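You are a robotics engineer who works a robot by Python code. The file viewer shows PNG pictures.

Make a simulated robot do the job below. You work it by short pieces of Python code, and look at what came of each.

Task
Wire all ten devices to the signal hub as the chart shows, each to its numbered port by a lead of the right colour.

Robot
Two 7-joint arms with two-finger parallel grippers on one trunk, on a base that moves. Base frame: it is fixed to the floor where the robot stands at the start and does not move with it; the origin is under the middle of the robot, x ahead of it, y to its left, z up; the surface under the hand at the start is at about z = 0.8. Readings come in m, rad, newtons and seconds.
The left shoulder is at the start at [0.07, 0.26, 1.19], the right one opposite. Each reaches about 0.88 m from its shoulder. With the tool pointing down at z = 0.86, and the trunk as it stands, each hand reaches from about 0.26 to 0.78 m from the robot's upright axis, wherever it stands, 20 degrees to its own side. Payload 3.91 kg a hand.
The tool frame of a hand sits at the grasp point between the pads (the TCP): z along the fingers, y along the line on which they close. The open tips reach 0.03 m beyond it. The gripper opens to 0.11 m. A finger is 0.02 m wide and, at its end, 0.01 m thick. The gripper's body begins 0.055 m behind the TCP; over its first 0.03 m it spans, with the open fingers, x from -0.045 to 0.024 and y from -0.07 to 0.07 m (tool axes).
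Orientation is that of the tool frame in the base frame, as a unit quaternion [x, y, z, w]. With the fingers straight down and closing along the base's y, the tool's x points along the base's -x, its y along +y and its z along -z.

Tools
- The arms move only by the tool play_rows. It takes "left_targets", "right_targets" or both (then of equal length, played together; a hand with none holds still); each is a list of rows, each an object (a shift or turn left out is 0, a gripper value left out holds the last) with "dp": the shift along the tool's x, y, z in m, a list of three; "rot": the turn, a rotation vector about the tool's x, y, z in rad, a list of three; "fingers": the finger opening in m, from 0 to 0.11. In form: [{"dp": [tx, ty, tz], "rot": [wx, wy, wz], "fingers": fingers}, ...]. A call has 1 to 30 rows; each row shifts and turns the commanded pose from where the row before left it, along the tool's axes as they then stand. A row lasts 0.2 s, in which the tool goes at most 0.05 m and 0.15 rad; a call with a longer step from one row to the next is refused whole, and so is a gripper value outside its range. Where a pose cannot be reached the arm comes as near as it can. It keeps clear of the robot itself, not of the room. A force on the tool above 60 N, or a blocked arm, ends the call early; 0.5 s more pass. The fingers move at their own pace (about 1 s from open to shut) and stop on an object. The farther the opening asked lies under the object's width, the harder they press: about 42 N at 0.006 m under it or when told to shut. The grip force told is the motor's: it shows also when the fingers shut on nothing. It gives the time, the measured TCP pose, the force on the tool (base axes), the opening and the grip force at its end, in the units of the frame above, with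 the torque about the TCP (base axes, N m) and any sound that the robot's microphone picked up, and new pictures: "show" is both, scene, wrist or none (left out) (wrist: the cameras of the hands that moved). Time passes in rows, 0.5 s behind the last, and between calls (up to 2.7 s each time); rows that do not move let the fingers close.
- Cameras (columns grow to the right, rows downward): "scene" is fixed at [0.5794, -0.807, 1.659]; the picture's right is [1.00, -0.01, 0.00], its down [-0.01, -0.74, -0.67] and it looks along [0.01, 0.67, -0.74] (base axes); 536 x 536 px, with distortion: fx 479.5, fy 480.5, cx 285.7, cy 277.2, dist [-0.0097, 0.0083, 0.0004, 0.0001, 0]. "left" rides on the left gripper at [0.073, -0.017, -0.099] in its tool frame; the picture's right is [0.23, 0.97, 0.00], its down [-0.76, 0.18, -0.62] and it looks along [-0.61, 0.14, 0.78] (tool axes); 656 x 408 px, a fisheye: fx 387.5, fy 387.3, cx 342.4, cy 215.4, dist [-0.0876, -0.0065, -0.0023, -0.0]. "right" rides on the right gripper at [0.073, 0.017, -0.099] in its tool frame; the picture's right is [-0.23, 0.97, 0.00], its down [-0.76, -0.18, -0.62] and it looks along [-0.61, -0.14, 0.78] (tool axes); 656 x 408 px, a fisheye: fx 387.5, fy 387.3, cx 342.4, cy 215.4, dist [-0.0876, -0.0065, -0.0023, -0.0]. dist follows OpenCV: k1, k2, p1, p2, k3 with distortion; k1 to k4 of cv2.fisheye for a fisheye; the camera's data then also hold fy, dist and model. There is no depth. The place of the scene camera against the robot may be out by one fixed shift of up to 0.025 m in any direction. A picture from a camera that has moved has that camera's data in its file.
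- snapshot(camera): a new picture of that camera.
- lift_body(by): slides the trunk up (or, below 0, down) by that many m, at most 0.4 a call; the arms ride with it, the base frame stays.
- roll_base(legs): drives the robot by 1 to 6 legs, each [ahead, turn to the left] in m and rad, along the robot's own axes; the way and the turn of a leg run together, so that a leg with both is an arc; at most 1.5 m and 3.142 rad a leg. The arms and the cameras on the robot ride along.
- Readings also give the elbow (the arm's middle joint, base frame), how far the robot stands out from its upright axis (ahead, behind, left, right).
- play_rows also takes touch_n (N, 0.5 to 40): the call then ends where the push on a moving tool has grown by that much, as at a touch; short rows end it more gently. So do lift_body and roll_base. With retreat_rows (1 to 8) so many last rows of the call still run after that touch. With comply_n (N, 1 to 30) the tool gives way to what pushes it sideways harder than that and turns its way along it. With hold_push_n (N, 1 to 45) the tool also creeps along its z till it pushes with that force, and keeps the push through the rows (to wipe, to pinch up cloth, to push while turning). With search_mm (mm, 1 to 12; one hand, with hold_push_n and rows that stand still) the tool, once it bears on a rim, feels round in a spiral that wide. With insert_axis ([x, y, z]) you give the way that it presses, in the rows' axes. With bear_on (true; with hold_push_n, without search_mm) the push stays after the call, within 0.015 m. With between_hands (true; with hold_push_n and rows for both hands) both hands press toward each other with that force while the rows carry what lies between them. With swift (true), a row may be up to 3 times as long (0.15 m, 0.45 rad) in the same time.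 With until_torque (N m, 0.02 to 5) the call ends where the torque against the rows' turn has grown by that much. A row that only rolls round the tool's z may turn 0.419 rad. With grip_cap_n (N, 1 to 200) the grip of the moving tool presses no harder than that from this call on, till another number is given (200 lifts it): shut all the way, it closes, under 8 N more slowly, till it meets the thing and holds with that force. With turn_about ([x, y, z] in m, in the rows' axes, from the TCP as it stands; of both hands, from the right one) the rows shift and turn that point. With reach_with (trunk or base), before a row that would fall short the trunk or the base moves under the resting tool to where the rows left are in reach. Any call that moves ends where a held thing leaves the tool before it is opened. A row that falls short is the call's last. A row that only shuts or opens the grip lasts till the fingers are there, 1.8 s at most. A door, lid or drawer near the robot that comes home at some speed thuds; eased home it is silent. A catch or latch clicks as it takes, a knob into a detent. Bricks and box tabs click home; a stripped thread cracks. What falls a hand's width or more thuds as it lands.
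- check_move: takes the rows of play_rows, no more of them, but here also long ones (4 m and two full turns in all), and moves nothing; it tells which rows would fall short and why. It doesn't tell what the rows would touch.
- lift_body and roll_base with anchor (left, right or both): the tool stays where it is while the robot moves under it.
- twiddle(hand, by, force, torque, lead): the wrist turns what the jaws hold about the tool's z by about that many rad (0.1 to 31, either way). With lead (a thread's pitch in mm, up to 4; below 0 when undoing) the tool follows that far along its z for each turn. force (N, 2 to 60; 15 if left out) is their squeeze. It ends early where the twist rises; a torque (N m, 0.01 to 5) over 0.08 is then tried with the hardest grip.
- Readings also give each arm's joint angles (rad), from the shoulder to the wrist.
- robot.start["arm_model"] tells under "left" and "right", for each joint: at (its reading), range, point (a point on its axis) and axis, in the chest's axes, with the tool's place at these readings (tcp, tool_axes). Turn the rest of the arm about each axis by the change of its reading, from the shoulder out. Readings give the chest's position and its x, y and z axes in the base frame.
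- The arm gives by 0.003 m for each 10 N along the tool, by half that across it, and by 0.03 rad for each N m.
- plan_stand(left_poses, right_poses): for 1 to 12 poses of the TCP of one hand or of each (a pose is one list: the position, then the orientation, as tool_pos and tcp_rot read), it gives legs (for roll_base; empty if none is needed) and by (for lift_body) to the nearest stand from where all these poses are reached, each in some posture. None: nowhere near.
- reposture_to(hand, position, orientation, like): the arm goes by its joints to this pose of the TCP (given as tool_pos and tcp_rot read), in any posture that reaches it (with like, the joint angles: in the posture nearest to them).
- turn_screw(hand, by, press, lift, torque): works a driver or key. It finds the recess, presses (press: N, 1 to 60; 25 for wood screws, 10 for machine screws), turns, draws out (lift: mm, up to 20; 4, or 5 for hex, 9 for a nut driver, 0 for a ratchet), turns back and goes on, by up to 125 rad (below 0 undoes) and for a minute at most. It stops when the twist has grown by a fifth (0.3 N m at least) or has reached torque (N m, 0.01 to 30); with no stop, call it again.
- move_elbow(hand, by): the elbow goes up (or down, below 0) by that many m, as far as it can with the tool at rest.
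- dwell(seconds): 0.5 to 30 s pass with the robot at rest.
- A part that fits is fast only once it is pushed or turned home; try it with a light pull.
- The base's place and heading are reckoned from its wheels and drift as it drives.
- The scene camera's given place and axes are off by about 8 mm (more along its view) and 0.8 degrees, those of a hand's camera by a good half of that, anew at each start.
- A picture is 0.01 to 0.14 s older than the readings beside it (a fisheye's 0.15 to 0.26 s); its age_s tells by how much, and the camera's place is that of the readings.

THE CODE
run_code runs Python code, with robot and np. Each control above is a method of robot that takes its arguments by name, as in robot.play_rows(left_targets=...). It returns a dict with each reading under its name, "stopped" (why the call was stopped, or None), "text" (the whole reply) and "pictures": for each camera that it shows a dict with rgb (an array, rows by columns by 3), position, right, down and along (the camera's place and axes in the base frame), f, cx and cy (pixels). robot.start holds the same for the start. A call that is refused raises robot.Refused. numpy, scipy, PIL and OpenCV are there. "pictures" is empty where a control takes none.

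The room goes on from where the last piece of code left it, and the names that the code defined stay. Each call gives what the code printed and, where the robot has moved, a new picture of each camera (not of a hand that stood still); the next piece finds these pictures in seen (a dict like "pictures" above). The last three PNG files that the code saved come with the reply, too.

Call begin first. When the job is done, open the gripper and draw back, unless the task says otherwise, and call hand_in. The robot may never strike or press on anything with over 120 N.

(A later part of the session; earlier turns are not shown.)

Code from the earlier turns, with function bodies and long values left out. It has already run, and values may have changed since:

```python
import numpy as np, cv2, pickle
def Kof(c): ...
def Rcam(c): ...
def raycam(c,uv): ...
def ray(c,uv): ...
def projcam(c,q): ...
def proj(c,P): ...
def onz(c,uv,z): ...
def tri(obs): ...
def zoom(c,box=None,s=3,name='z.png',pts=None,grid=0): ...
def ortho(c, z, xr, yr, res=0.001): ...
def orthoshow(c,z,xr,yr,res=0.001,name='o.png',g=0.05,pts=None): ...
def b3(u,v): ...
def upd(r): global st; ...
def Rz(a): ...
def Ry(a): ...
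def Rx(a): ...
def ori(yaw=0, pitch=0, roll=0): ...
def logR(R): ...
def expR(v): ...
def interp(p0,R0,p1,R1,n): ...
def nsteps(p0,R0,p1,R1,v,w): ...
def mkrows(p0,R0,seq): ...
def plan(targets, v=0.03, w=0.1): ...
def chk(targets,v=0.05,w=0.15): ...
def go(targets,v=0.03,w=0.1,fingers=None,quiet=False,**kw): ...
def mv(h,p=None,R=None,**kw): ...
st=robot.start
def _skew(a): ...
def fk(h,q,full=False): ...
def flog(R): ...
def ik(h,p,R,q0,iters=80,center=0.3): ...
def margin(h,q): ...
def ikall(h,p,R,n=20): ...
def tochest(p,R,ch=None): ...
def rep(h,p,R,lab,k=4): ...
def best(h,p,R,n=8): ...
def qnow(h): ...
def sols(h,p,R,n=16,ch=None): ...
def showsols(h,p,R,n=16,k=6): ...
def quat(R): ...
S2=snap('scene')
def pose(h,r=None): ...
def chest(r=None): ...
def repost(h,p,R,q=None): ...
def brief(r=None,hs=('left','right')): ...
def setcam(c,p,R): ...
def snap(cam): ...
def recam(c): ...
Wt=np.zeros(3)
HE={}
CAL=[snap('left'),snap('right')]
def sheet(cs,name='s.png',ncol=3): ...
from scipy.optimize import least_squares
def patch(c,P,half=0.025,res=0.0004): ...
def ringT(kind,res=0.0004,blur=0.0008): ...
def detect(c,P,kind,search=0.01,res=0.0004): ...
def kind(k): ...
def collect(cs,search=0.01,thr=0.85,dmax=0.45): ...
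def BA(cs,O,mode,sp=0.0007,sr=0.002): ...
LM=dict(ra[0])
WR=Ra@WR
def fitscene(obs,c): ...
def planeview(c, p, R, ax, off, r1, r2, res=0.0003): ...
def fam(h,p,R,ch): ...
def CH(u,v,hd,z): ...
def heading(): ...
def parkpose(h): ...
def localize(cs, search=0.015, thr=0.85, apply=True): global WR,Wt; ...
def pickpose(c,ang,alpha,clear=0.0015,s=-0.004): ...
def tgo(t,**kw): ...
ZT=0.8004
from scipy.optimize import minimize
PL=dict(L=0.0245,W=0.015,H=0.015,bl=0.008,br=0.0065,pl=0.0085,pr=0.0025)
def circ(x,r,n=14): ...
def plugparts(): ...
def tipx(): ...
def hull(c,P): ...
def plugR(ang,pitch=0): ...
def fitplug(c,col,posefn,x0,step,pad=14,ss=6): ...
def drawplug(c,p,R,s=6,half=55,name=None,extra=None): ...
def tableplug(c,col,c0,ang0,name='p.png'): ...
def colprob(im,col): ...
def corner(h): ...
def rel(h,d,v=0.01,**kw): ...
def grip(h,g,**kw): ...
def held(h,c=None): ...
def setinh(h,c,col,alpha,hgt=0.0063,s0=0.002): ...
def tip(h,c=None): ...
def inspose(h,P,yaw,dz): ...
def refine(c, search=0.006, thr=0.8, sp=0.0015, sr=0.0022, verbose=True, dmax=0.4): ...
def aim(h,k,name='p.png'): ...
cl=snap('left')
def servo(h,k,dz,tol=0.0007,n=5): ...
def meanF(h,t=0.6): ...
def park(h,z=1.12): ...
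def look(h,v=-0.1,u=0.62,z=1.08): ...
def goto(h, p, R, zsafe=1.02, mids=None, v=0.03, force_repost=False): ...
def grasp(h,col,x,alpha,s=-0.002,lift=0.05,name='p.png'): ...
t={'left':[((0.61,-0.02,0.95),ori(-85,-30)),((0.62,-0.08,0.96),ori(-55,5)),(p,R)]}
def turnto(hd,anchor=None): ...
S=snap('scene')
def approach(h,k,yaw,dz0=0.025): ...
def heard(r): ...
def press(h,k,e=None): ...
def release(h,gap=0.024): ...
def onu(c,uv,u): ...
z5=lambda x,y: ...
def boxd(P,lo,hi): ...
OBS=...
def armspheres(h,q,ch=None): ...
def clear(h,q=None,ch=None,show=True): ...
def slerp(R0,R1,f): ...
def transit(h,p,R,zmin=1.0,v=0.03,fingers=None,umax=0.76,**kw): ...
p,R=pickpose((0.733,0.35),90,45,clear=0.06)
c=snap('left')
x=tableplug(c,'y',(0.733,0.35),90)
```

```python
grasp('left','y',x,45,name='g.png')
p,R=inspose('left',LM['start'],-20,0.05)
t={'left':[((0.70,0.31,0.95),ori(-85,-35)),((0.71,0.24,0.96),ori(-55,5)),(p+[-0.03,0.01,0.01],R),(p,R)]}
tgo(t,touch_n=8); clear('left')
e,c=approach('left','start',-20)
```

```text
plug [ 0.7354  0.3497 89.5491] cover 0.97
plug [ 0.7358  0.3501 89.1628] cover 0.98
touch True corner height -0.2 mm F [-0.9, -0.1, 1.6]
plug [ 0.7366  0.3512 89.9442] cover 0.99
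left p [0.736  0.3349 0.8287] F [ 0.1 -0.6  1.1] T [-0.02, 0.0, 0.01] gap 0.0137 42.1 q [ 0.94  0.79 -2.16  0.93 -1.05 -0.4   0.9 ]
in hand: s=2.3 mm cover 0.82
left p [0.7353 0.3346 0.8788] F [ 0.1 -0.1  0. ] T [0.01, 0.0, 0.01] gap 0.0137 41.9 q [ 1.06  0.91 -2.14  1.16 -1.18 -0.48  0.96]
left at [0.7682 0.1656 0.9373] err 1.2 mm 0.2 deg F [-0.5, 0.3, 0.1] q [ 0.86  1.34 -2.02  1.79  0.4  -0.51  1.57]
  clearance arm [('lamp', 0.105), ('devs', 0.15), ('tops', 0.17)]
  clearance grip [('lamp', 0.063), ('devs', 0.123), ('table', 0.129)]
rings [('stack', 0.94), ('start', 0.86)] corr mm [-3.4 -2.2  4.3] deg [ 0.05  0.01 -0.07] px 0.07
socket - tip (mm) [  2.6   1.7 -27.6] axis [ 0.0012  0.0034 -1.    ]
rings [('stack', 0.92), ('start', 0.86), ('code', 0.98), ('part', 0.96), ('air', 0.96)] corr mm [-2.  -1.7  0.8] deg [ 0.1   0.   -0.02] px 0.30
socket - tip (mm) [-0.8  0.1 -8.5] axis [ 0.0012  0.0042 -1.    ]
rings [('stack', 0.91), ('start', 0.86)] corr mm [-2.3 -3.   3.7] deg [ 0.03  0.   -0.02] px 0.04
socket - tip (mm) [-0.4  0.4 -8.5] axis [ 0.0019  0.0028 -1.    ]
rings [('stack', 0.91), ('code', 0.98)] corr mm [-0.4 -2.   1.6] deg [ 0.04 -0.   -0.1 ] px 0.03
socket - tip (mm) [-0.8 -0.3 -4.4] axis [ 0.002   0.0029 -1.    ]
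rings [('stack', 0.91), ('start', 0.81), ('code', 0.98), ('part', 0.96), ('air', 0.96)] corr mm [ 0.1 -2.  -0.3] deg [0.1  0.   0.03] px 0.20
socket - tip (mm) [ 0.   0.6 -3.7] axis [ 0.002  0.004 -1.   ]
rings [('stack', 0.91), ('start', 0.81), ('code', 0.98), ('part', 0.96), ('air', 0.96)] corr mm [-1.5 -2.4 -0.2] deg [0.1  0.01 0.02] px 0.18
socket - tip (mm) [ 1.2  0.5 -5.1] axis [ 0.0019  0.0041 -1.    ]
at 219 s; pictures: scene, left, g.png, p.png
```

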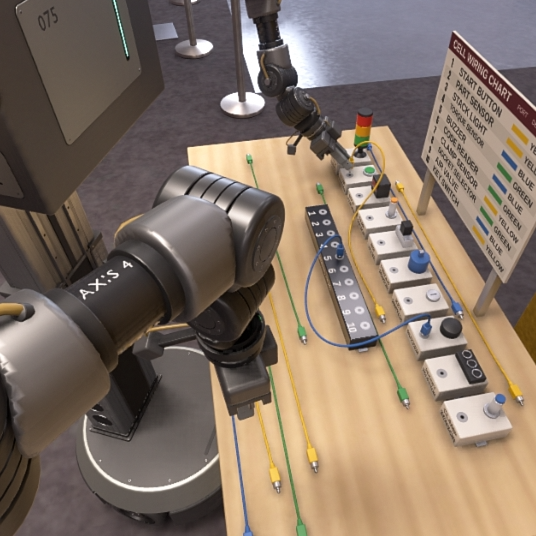

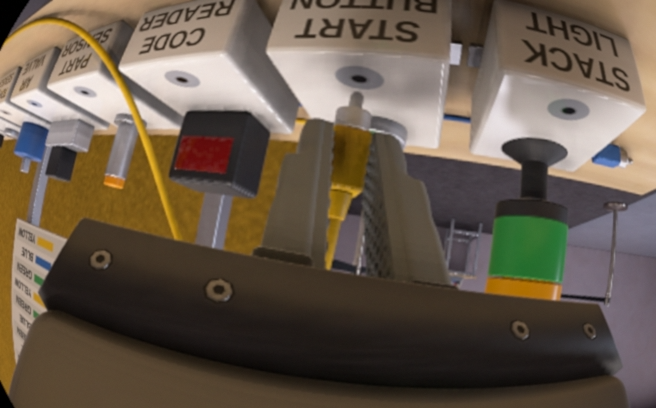

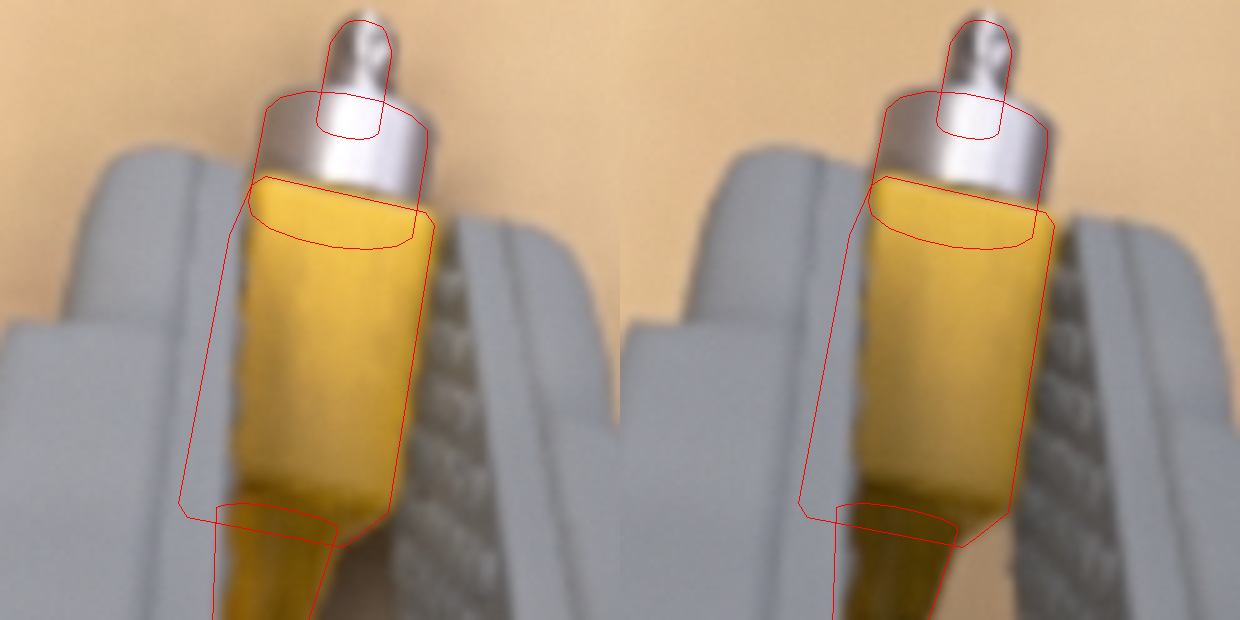

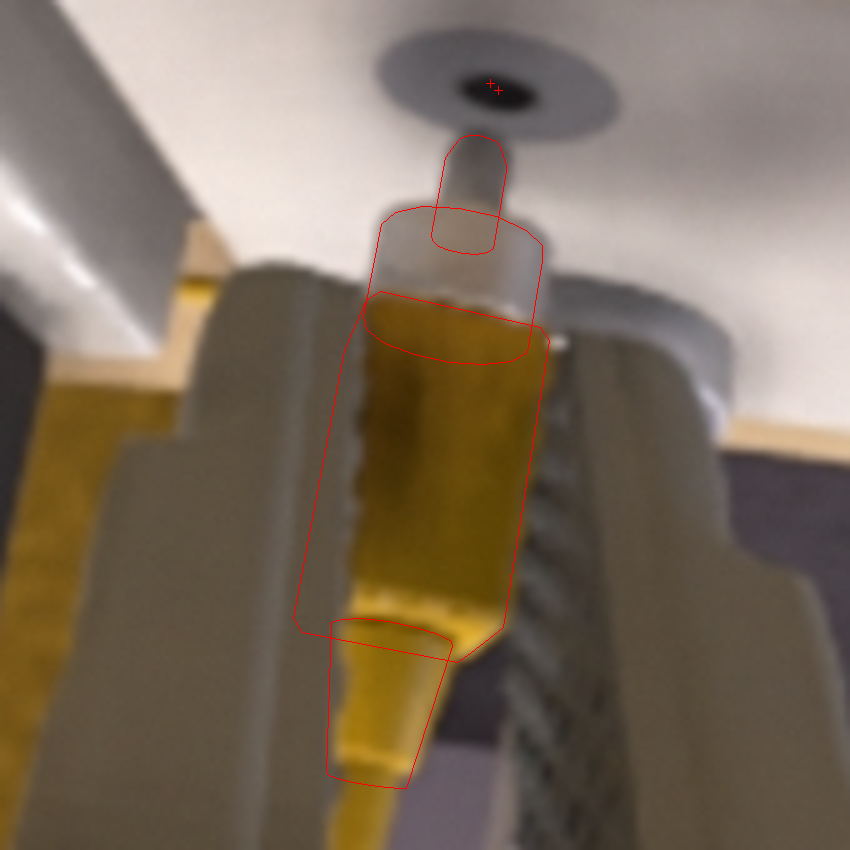

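```python
_ref=refine
def refine2(c,verbose=True):
    d=_ref(c,0.014,0.82,verbose=False)
    O=collect([d],0.005,0.78,0.4)
    if not O: print('NO RINGS'); return c
    hp,hR=HE[c['cam']]; L=np.array([LM[o[1]] for o in O]); U=np.array([o[2] for o in O]); sp,sr=0.0015,0.0022
    def f(x):
        p=c['tp']+x[:3]; R=expR(x[3:])@c['tR']
        return np.r_[((projcam(c,(L-(p+R@hp))@(R@hR))-U)/0.3).ravel(),x[:3]/np.array([sp,sp,sp*0.7]),x[3:]/np.array([sr,sr,sr*1.5])]
    s=least_squares(f,np.r_[d['tp']-c['tp'],logR(d['tR']@c['tR'].T)],loss='soft_l1',x_scale=0.001); x=s.x
    d=dict(c); d['tp']=c['tp']+x[:3]; d['tR']=expR(x[3:])@c['tR']; recam(d); d['rings']=[o[1] for o in O]; d['corr']=x; d['px']=s.fun[:-6].std()*0.3
    return d
BIAS={'left':0.0,'right':0.0011}
def aim(h,k,name='p.png'):
    c=refine2(snap(h)); t=tip(h,c)+held(h,c)[1][:,2]*BIAS[h]; e=LM[k]-t
    print('  socket-tip',np.round(e*1e3,1),'rings',c.get('rings'),'corr',np.round(c.get('corr',np.zeros(6))[:3]*1e3,1),'px %.2f'%c.get('px',-1),'tilt %.1f'%np.degrees(np.arccos(-held(h,c)[1][2,0])))
    if name: drawplug(c,*held(h,c),s=5,half=85,name=name,extra=proj(c,[LM[k],[t[0],t[1],LM[k][2]]]))
    return e,c
def servo(h,k,dz,tol=0.0008,n=5):
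    for i in range(n):
        e,c=aim(h,k,None)
        if (np.linalg.norm(e[:2])<tol and abs(e[2]+dz)<0.002) or i==n-1: break
        rel(h,(e+[0,0,dz])*(0.8 if i else 1),v=0.008)
    return e,c
e,c=servo('left','start',0.0055)
press('left','start',e); release('left')
```

```text
socket-tip [ 0.8 -0.3 -7.6] rings ['stack', 'start', 'code', 'part', 'air'] corr [-1.3 -2.1  1.1] px 0.31 tilt 0.2
  socket-tip [-0.6 -0.1 -7. ] rings ['stack', 'start', 'code', 'part', 'air'] corr [-2.9 -1.5  2.5] px 0.29 tilt 0.2
  socket-tip [-0.1  0.   3.4] rings ['stack', 'code', 'part', 'air'] corr [-1.3 -2.2  1.5] px 0.07 tilt 0.1
touch F [-0.1 -0.5 -0.1] []
  socket-tip [-0.2  0.   9.2] rings ['stack', 'code', 'part', 'air'] corr [-1.  -2.9  1.6] px 0.06 tilt 0.8
push F [-1.6  0.9 12.4] ['heard: snap'] None
pull F [-1.  -0.8 -3. ] rise 0.3 mm []
  socket-tip [-0.1  0.   9.2] rings ['stack', 'code', 'part', 'air'] corr [-1.  -2.8  1.7] px 0.06 tilt 0.1
left p [0.7699 0.168  0.8776] F [ 0.4 -0.6 -0.6] T [0.02, 0.0, -0.03] gap 0.024 0.1 q [ 0.76  1.2  -2.06  1.59  0.51 -0.46  1.62]
left at [0.6985 0.1907 0.9968] err 4.3 mm 0.2 deg F [0.7, 0.2, -0.5] q [ 0.77  1.56 -2.01  2.08  0.52 -0.54  1.4 ]
[]
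left p [0.6985 0.1907 0.9968] F [ 0.7  0.1 -0.5] T [-0.02, 0.01, 0.01] gap 0.024 0.1 q [ 0.77  1.56 -2.01  2.08  0.52 -0.54  1.4 ]
at 239 s; pictures: scene, left, p.png, s.png
```

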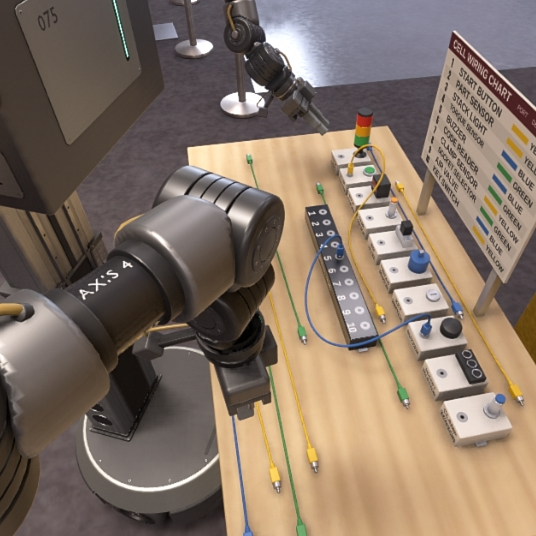

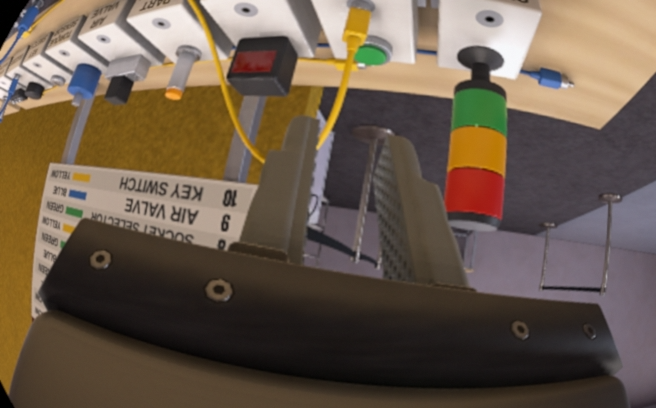

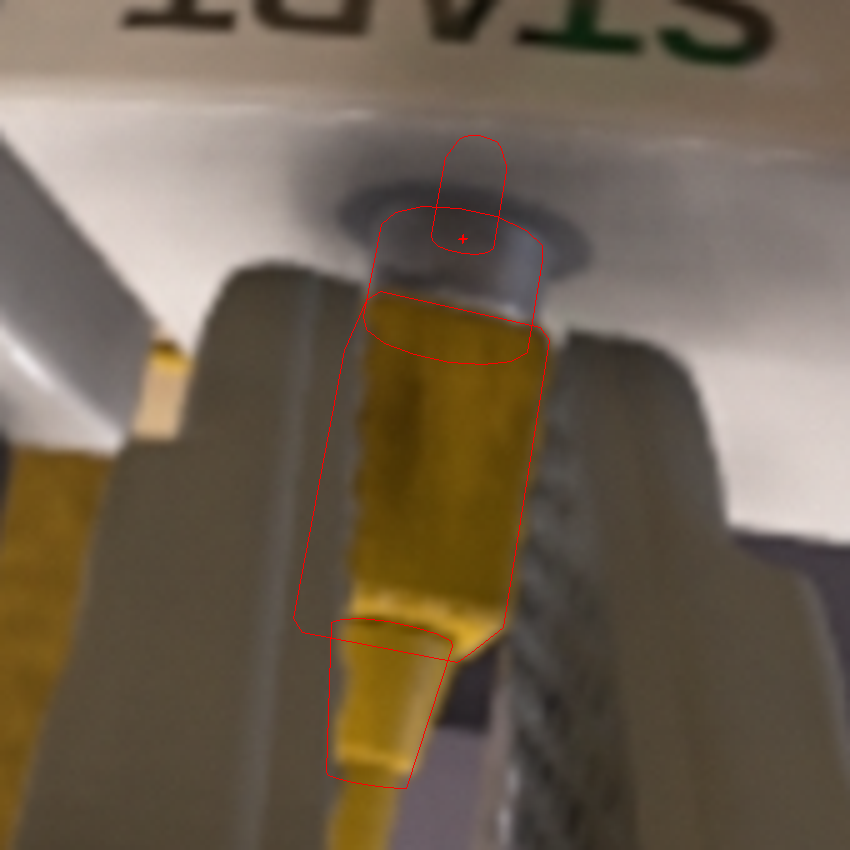

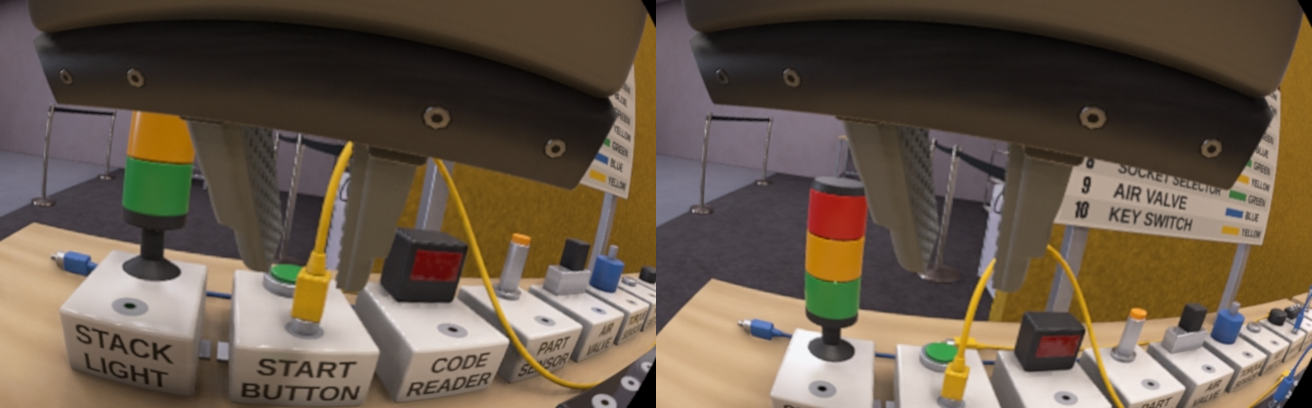

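```python
def park(h,z=1.12):
    p,R=parkpose(h); p[2]=z
    try: transit(h,p,R,zmin=1.04,quiet=True)
    except RuntimeError:
        p0,R0=pose(h)
        if p0[2]<1.04: tgo({h:[(np.r_[p0[:2],1.06],R0)]},quiet=True)
        repost(h,p,R,fam(h,p,R,chest())[1])
park('left')
for hd in (25,35,45):
    ch=CH(0.16,-0.138,hd,1.412); p,R=pickpose((0.733,-0.29),-90,43)
    m,q=fam('right',p,R,ch); print(hd,m,q,fk('right',q,True)[2][3]@ch[1].T+ch[0]); clear('right',q,ch)
```

```text
25 0.07982332761628963 [ 0.9896  0.0149 -2.3164  0.4101 -1.3863 -0.0034  1.0999] [ 0.6023 -0.1997  1.1867]
  clearance arm [('hub', 0.039), ('devs', 0.039), ('tops', 0.058)]
  clearance grip [('hub', 0.014), ('devs', 0.014), ('tops', 0.035)]
35 0.1454396343044686 [ 1.0731  0.317  -2.3171  0.9237 -1.3206 -0.0375  1.4364] [ 0.6772 -0.2108  1.2187]
  clearance arm [('hub', 0.039), ('devs', 0.039), ('tops', 0.058)]
  clearance grip [('hub', 0.014), ('devs', 0.014), ('tops', 0.035)]
45 0.20394050399886376 [ 1.0557  0.5596 -2.2858  1.1622 -1.2621 -0.093   1.5853] [ 0.7191 -0.2026  1.2304]
  clearance arm [('hub', 0.039), ('devs', 0.039), ('tops', 0.058)]
  clearance grip [('hub', 0.014), ('devs', 0.014), ('tops', 0.035)]
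at 242 s; pictures: scene, left
```

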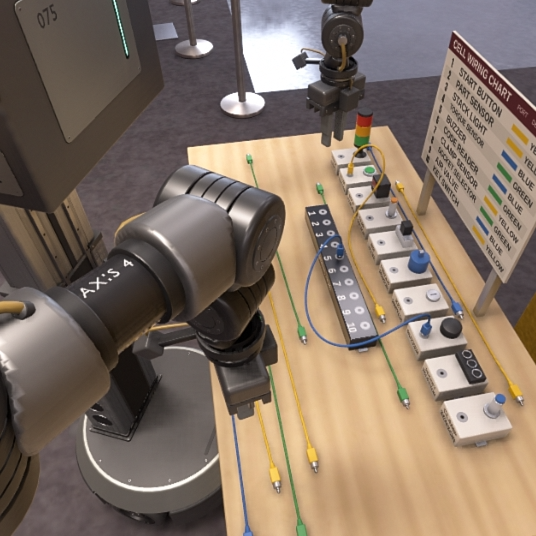

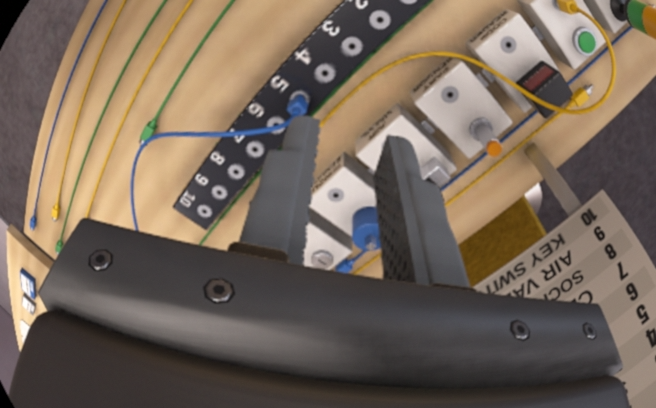

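```python
turnto(45); clear('right')
c=snap('right'); localize([c],0.018); localize([c],0.005)
p,R=pickpose((0.733,-0.29),-90,45,clear=0.07)
transit('right',p+[-0.01,0,0.10],R,zmin=0.99,fingers=0.021); clear('right')
tgo({'right':[(p,R)]},v=0.015,touch_n=6); clear('right')
c=snap('right'); c2=refine2(c); print(c2.get('corr')); x=tableplug(c,'y',(0.733,-0.29),-90)
orthoshow(c,0.803,(0.68,0.79),(-0.34,-0.22),0.00012,'o.png',g=0.01)
```

```text
heading 44.4 chest [ 0.161  -0.135   1.4126] None
  clearance arm [('chart', 0.136), ('tops', 0.341), ('postL', 0.344)]
  clearance grip [('chart', 0.196), ('postL', 0.299), ('tops', 0.305)]
localize n=5 shift -2.9 6.4 mm yaw 0.76 rms 0.2
localize n=5 shift -0.0 0.0 mm yaw 0.08 rms 0.2
right at [ 0.7214 -0.27    0.9998] err 2.7 mm 0.1 deg F [0.1, -0.4, 0.1] q [ 1.5   0.71 -2.44  1.81 -1.44 -0.01  1.9 ]
  clearance arm [('chart', 0.11), ('tops', 0.179), ('hub', 0.198)]
  clearance grip [('tops', 0.143), ('chart', 0.146), ('hub', 0.168)]
right at [ 0.7349 -0.2721  0.8985] err 1.9 mm 0.1 deg F [-0.4, -0.3, 0.3] q [ 1.27  0.59 -2.46  1.44 -1.27 -0.02  1.74]
  clearance arm [('tops', 0.09), ('chart', 0.1), ('devs', 0.1)]
  clearance grip [('tops', 0.048), ('devs', 0.069), ('hub', 0.07)]
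[ 0.0004 -0.0015  0.0001 -0.0001 -0.      0.0003]
plug [  0.7332  -0.2882 -85.3959] cover 0.55
at 252 s; pictures: scene, right, left, p.png, o.png
```

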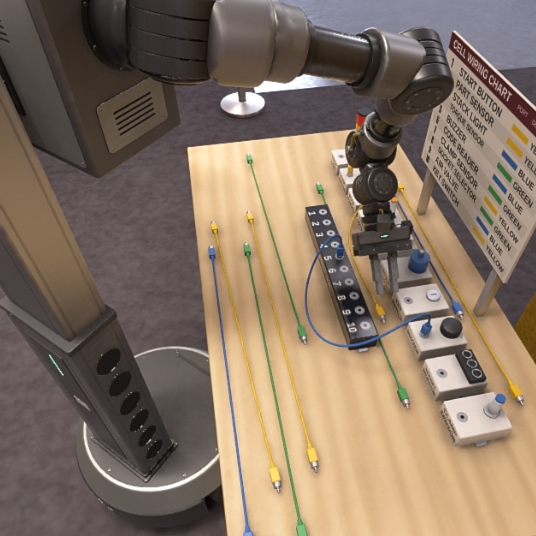

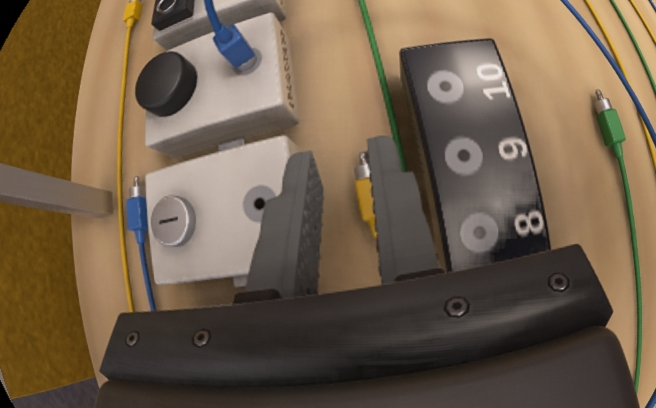

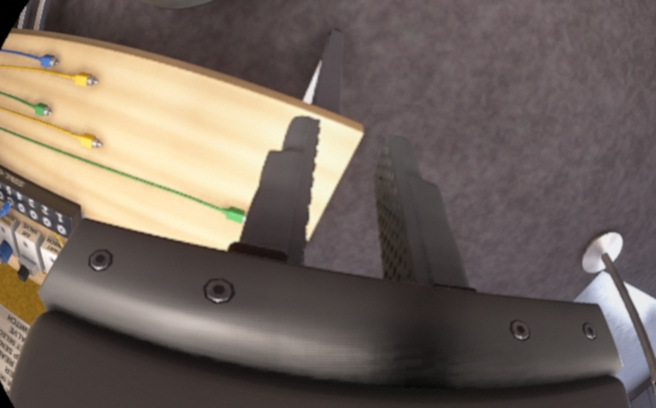

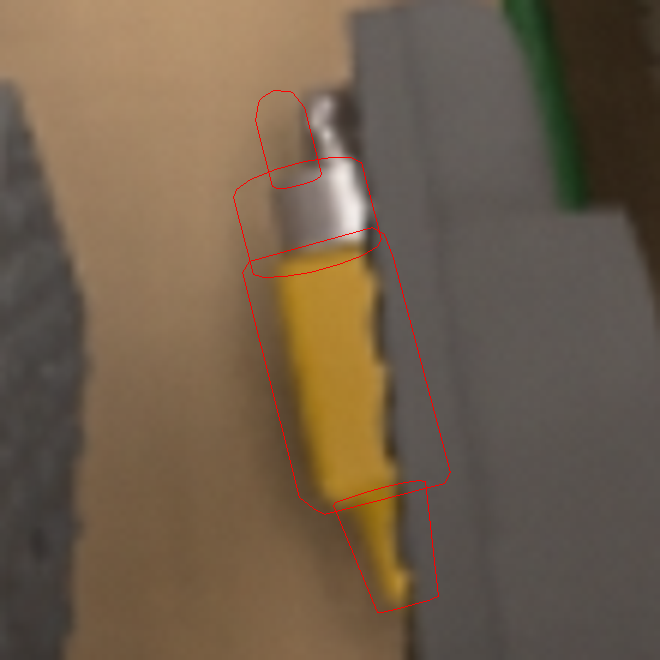

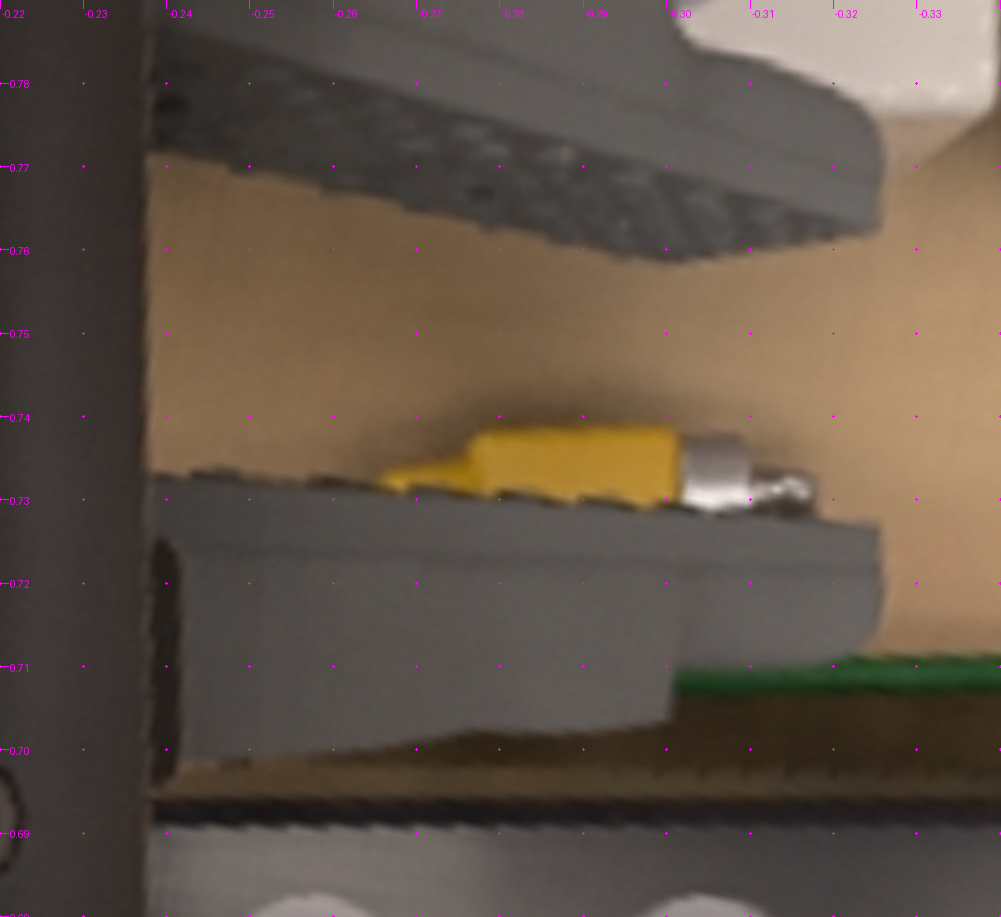

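```python
def fingermask(c):
    m=np.zeros(c['rgb'].shape[:2],np.uint8)
    if c['cam']=='scene': return m
    g=c['gap']/2+0.001
    for s in (-1,1):
        for z0,z1,t in ((0.004,0.03,0.0095),(-0.05,0.005,0.0145)):
            P=np.array([[x,s*y,z] for x in(-.01,.01) for y in (g,g+t) for z in np.linspace(z0,z1,4)])
            cv2.fillConvexPoly(m,np.round(hull(c,c['tp']+P@c['tR'].T)).astype(np.int32),1)
    return cv2.dilate(m,np.ones((3,3),np.uint8))
def fitplug(c,col,posefn,x0,step,pad=14,ss=6):
    parts=plugparts(); p,R=posefn(x0); uv=proj(c,p+np.vstack(parts)@R.T)
    x0_,y0_=np.maximum(0,np.floor(uv.min(0)-pad)).astype(int); x1_,y1_=np.minimum([656,408],np.ceil(uv.max(0)+pad)).astype(int)
    Pm=colprob(c['rgb'][y0_:y1_,x0_:x1_],col); H,W_=Pm.shape
    fm=fingermask(c)[y0_:y1_,x0_:x1_]>0
    def rend(x):
        p,R=posefn(x); m=np.zeros((H*ss,W_*ss),np.uint8)
        front=(c['position']-p)@R[:,0]>PL['L']/2
        for i,val in ((0,255),(1,255))+(((2,0),(3,0)) if front else ()):
            q=((hull(c,p+parts[i]@R.T)-[x0_,y0_]+0.5)*ss-0.5)
            cv2.fillConvexPoly(m,np.round(q*16).astype(np.int32),val,cv2.LINE_8,4)
        return cv2.GaussianBlur(cv2.resize(m,(W_,H),interpolation=cv2.INTER_AREA).astype(np.float32)/255,(0,0),0.8)
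    def f(z):
        d=rend(x0+z*step)-Pm; d[fm&(d>0)]*=0.15
        return float((d**2).sum())
    x0=np.array(x0,float); step=np.array(step,float); z=np.zeros(len(x0))
    for sc in (1.0,0.3):
        s=minimize(f,z,method='Nelder-Mead',options=dict(initial_simplex=np.vstack([z,z+sc*np.eye(len(z))]),xatol=0.01,fatol=0.01)); z=s.x
    x=x0+z*step; M=rend(x)*~fm
    return x,float((M*Pm).sum()/max(M.sum(),1))
x=tableplug(c,'y',(0.733,-0.29),-90); I1=drawplug(c,np.r_[x[:2],ZT+0.007],plugR(x[2]))
p,R=pickpose(x,x[2],45,clear=0.022)
tgo({'right':[(p+[0.001,0,0],R)]},v=0.01,touch_n=5); clear('right')
c=snap('right'); x=tableplug(c,'y',x,x[2]); I2=drawplug(c,np.r_[x[:2],ZT+0.007],plugR(x[2])); sheet([I1,I2],'p.png',2)
```

```text
plug [  0.7312  -0.2874 -87.893 ] cover 0.94
right at [ 0.7314 -0.2726  0.8519] err 3.6 mm 0.3 deg F [-0.3, 0.0, -0.6] q [ 1.14  0.54 -2.42  1.27 -1.25 -0.05  1.66]
  clearance arm [('hub', 0.054), ('devs', 0.057), ('tops', 0.068)]
  clearance grip [('hub', 0.024), ('devs', 0.029), ('tops', 0.038)]
plug [  0.7309  -0.2869 -87.7388] cover 0.98
at 254 s; pictures: scene, right, p.png
```

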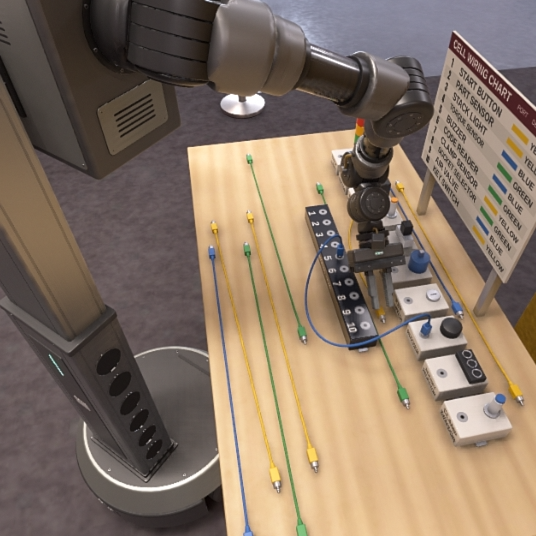

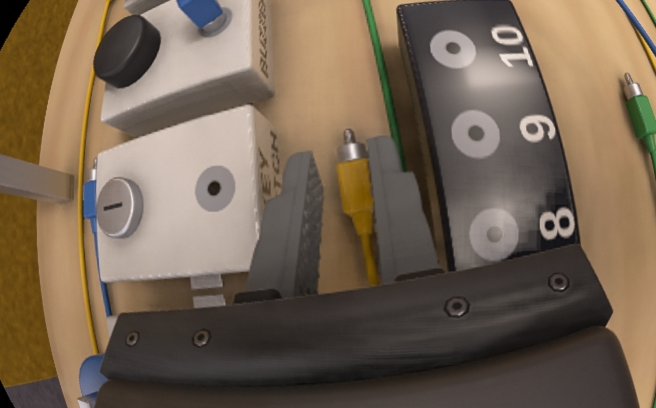

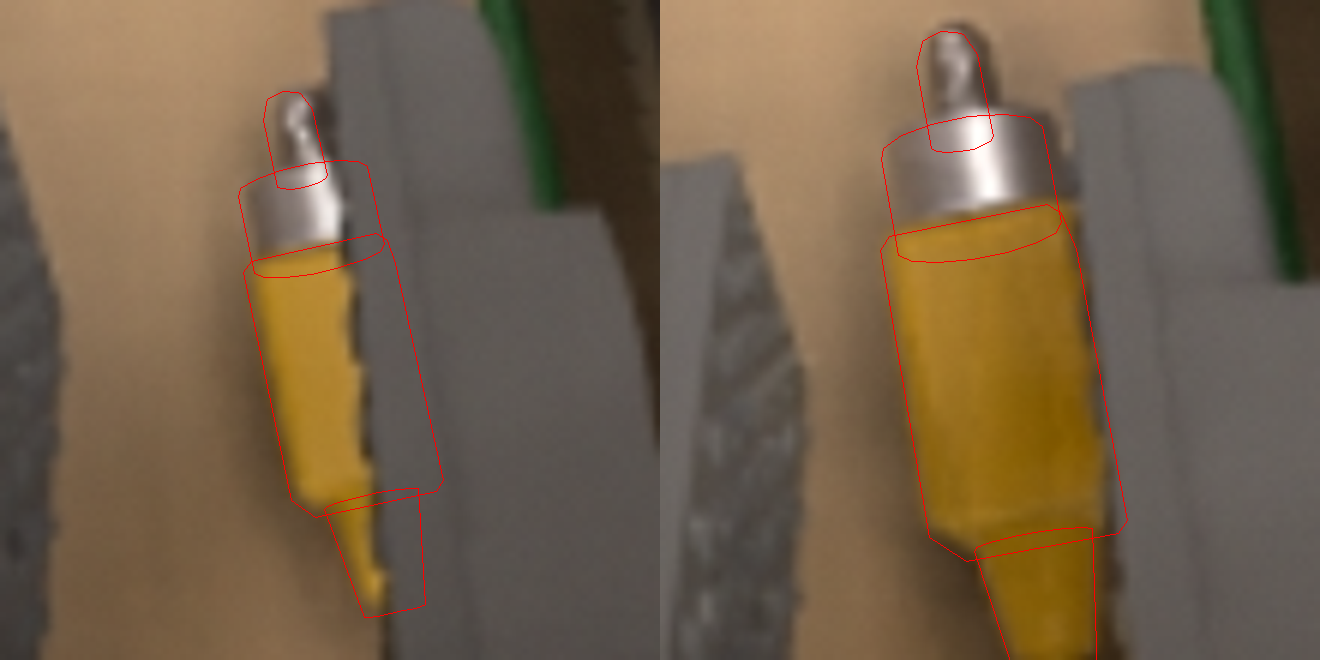

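```python
def grasp(h,col,x,alpha,s=-0.002,lift=0.05,name='g.png',off=(0,0)):
    off=np.r_[off,0]
    p,R=pickpose(x,x[2],alpha,clear=0.02,s=s)
    r=tgo({h:[(p+off,R)]},v=0.012,w=0.06,quiet=True,touch_n=6)
    if r['stopped']: raise RuntimeError('touch on the way down')
    for cl in (0.016,0.004):
        c=snap(h); x=tableplug(c,col,x,x[2],None)
        p,R=pickpose(x,x[2],alpha,clear=cl,s=s)
        r=go({h:[(p+off,R)]},v=0.005,w=0.04,quiet=True,touch_n=5)
        if r['stopped']: raise RuntimeError('touch on the way down %s'%(corner(h)-[0,0,ZT]))
    r=upd(robot.play_rows(**{h+'_targets':mkrows(*pose(h),interp(*pose(h),pose(h)[0]-[0,0,0.009],pose(h)[1],10))},touch_n=2.5))
    hc=corner(h)[2]-ZT; print('touch',bool(r['stopped']),'corner height %.1f mm'%(hc*1e3),'F',r[h+'_force'])
    if not r['stopped'] or hc>0.0028: raise RuntimeError('no clean table touch')
    rel(h,[0,0,0.0007])
    finishgrasp(h,col,lift,name)
def finishgrasp(h,col,lift=0.05,name='g.png'):
    Rt=pose(h)[1]; al=float(np.degrees(np.arccos(-Rt[2,2])))
    grip(h,0.0)
    if not 0.012<st[h+'_finger_gap']<0.0155: raise RuntimeError('odd gap')
    c=snap(h); setinh(h,c,col,al); I1=drawplug(c,*held(h,c),half=62,s=5)
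    rel(h,[0,0,lift],v=0.012,touch_n=6)
    c=snap(h); I2=drawplug(c,*held(h,c),half=62,s=5); sheet([I1,I2],name,2); brief(hs=(h,))
grasp('right','y',x,45,off=(0.001,0),lift=0.08)
```

```text
plug [  0.7303  -0.2858 -88.0648] cover 0.99
plug [  0.7314  -0.2875 -88.4895] cover 0.99
touch True corner height -0.5 mm F [-0.1, -0.2, 0.8]
right p [ 0.7318 -0.2706  0.8291] F [-0.1 -0.3 -0.4] T [-0.02, -0.05, 0.0] gap 0.0138 41.8 q [ 1.06  0.52 -2.34  1.14 -1.26 -0.07  1.59]
in hand: s=3.8 mm cover 1.00
right p [ 0.7313 -0.2728  0.9082] F [-0.4 -0.1 -0.4] T [-0.02, -0.01, -0.01] gap 0.0138 42.3 q [ 1.23  0.66 -2.29  1.48 -1.42 -0.13  1.72]
at 263 s; pictures: scene, right, g.png
```

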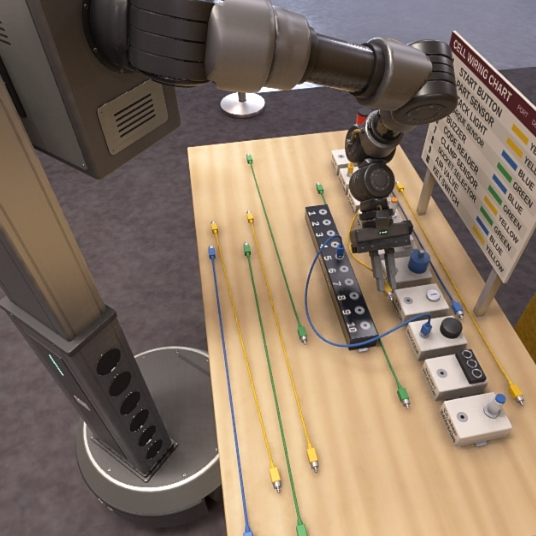

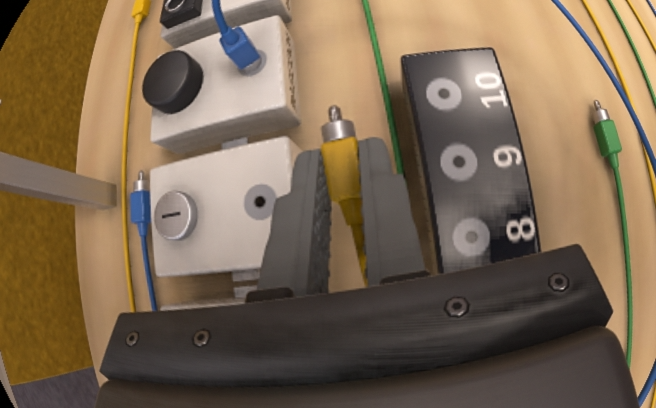

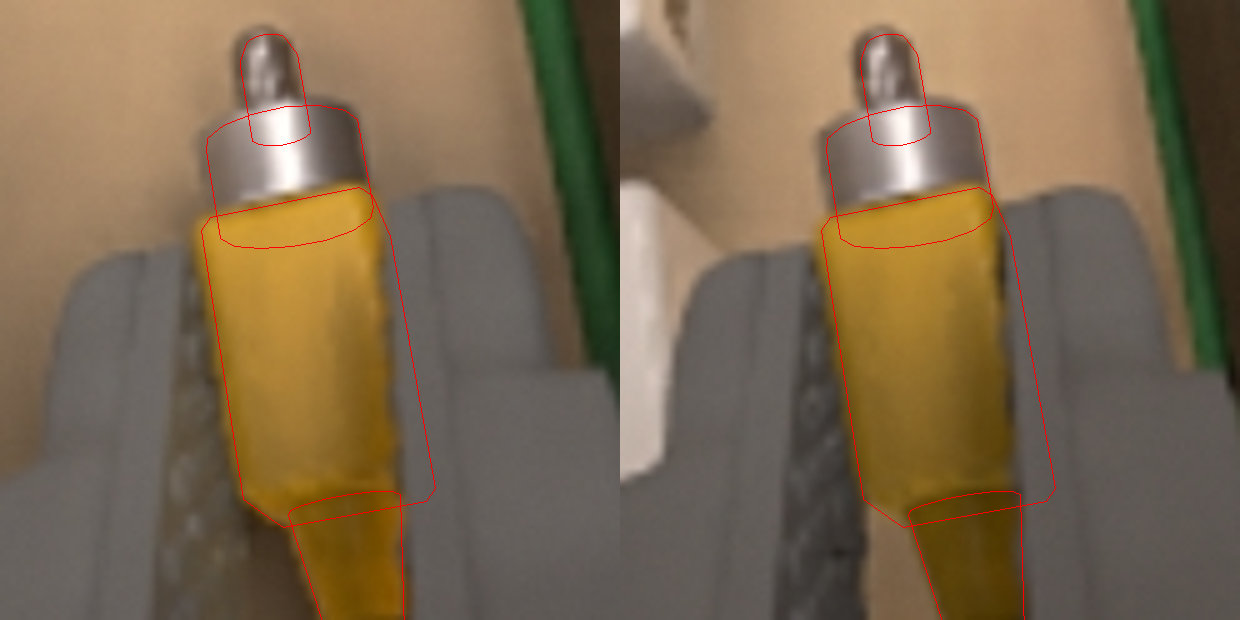

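```python
t={'right':[((0.71,-0.24,1.0),ori(88,-35)),((0.66,-0.10,1.03),ori(70,-5)),((0.58,0.05,1.02),ori(50,25))]}
tgo(t,touch_n=8); clear('right')
S=snap('scene'); zoom(S,(200,100,500,400),4,'z.png')
tgo({'left':[((0.36,0.36,1.12),ori(-25,10))]})
cl=snap('left'); zoom(cl['rgb'][::-1,::-1],None,2,'l.png')
```

```text
NOT RUN: right hand would fall short: row 11, 12 (row 11: joint 5, 7 at its end (1 is at the shoulder); short by 0.008 m and 0.035 rad; another posture of the arm reaches the last pose; with reach_with the robot looks for a place from which the rows are in reach)
Traceback (most recent call last):
  File "code52", line 3, in <module>
    tgo(t,touch_n=8); clear('right')
    ~~~^^^^^^^^^^^^^
RuntimeError: out of reach
at 263 s; pictures: scene
```

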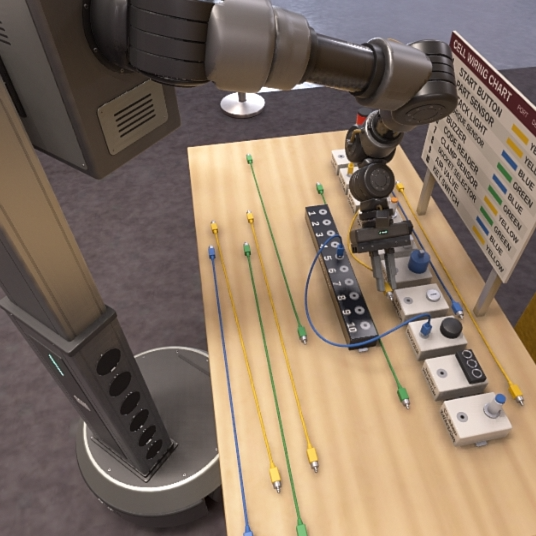

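```python
t={'right':[((0.71,-0.24,1.0),ori(88,-35)),((0.66,-0.10,1.03),ori(70,-5)),((0.63,-0.03,1.0),ori(65,25))]}
tgo(t,touch_n=8); clear('right')
def elbow(h,by):
    r=upd(robot.move_elbow(hand=h,by=by)); print('elbow',WR@r[h+'_elbow']+Wt,np.round(r[h+'_joint angles'],2),r['stopped'])
print(WR@st['right_elbow']+Wt)
elbow('right',-0.1)
for yaw in (15,25,35,45):
    p,R=inspose('right',LM[1],yaw,0.05); print(yaw,chk({'right':[(p,R)]}),fam('right',p,R,chest()))
tgo({'left':[((0.36,0.36,1.12),ori(-25,10))]})
cl=snap('left'); zoom(cl['rgb'][::-1,::-1],None,2,'l.png')
```

```text
right at [ 0.6315 -0.0292  1.0003] err 1.7 mm 0.2 deg F [0.3, 0.1, 0.2] q [ 1.36  0.87 -2.02  2.28 -0.81 -0.83  2.34]
  clearance arm [('chart', 0.092), ('hub', 0.222), ('table', 0.261)]
  clearance grip [('hub', 0.2), ('tops', 0.223), ('devs', 0.224)]
[ 0.767  -0.2796  1.3292]
elbow [ 0.7268 -0.3264  1.2335] [ 0.83  0.9  -1.23  2.27 -1.3  -0.84  2.32] None
15 right hand would fall short: row 4, 5, 6, 7 (row 4: joint 5, 7 at its end (1 is at the shoulder); short by 0.009 m and 0.122 rad; another posture of the arm reaches the last pose; with reach_with the robot looks for a place from which the rows are in reach) (0.3340673674006214, array([ 0.6321,  0.6537, -1.4167,  1.9661, -0.2802, -1.6731,  2.1215]))
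25 every row is in reach (0.47363432797143257, array([ 0.8341,  0.7175, -1.7335,  2.0105, -0.169 , -1.5335,  2.1199]))
35 every row is in reach (0.3638761405502611, array([ 1.1883,  0.6435, -2.2018,  2.0348, -0.3328, -1.3872,  2.5139]))
45 every row is in reach (0.4750454712105405, array([ 0.6887,  0.8437, -1.7436,  2.0382,  0.5765, -1.1549,  1.1553]))
left at [0.3585 0.3583 1.1195] err 2.3 mm 0.3 deg F [-0.4, -0.2, 0.0] q [ 1.68  0.64 -1.86  1.96 -1.15 -0.02  1.66]
at 280 s; pictures: scene, right, left, l.png
```

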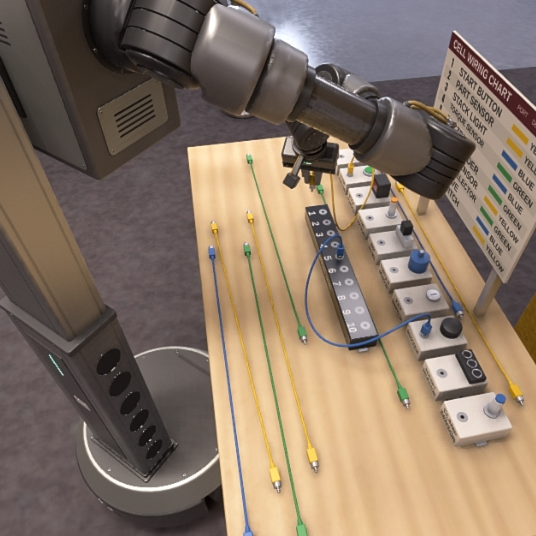

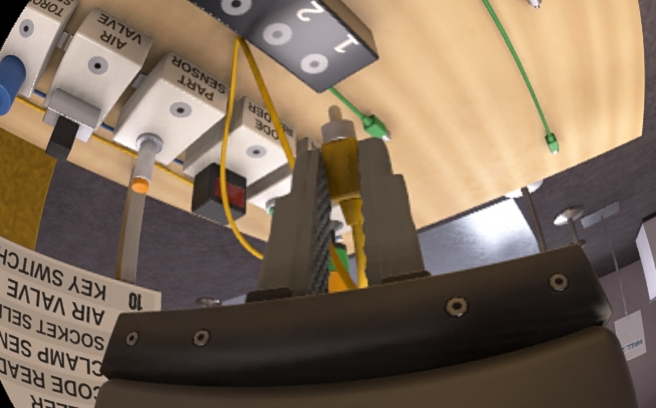

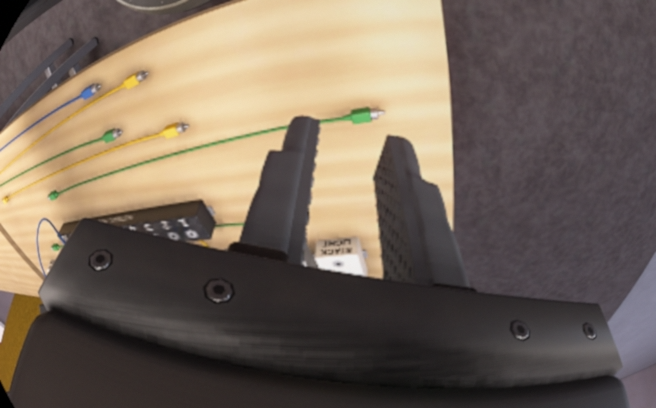

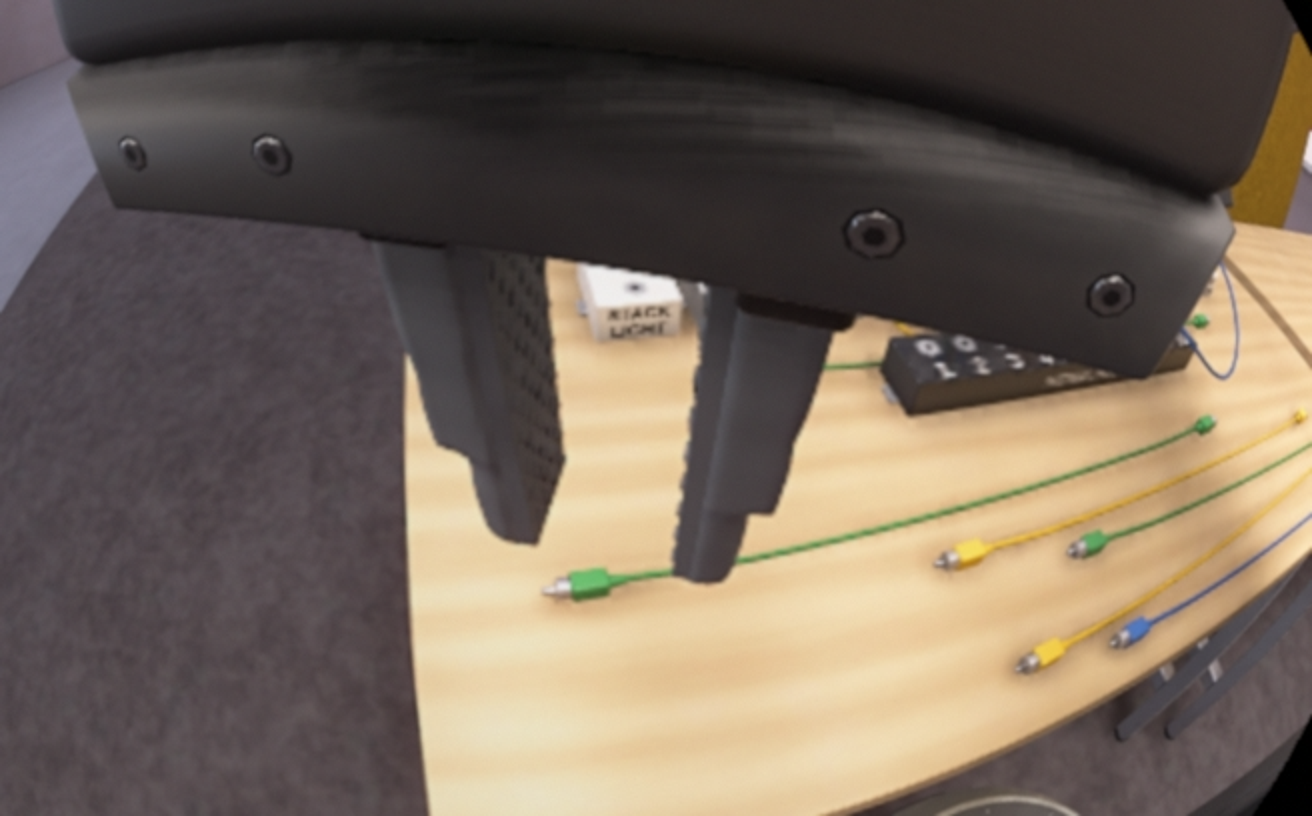

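```python
tgo({'left':[((0.27,0.42,1.15),ori(-25,28))]},quiet=True)
for p,R in (((0.52,0.24,1.0),ori(85,25)),((0.55,0.22,1.0),ori(90,20)),((0.56,0.18,1.0),ori(90,20))):
    t={'right':[(p,R)]}; s=chk(t); print(s)
    if 'every' in s: go(t,v=0.02,touch_n=5); break
S=snap('scene'); zoom(S,(200,100,500,400),4,'z.png')
cl=snap('left'); zoom(cl['rgb'][::-1,::-1],None,2,'l.png')
```

```text
every row is in reach
right at [0.5211 0.2433 1.0002] err 3.5 mm 0.4 deg F [-0.1, -0.4, -0.9] q [ 1.13  0.18 -1.48  1.57 -1.15 -0.68  2.02]
at 295 s; pictures: scene, right, left, z.png, l.png
```

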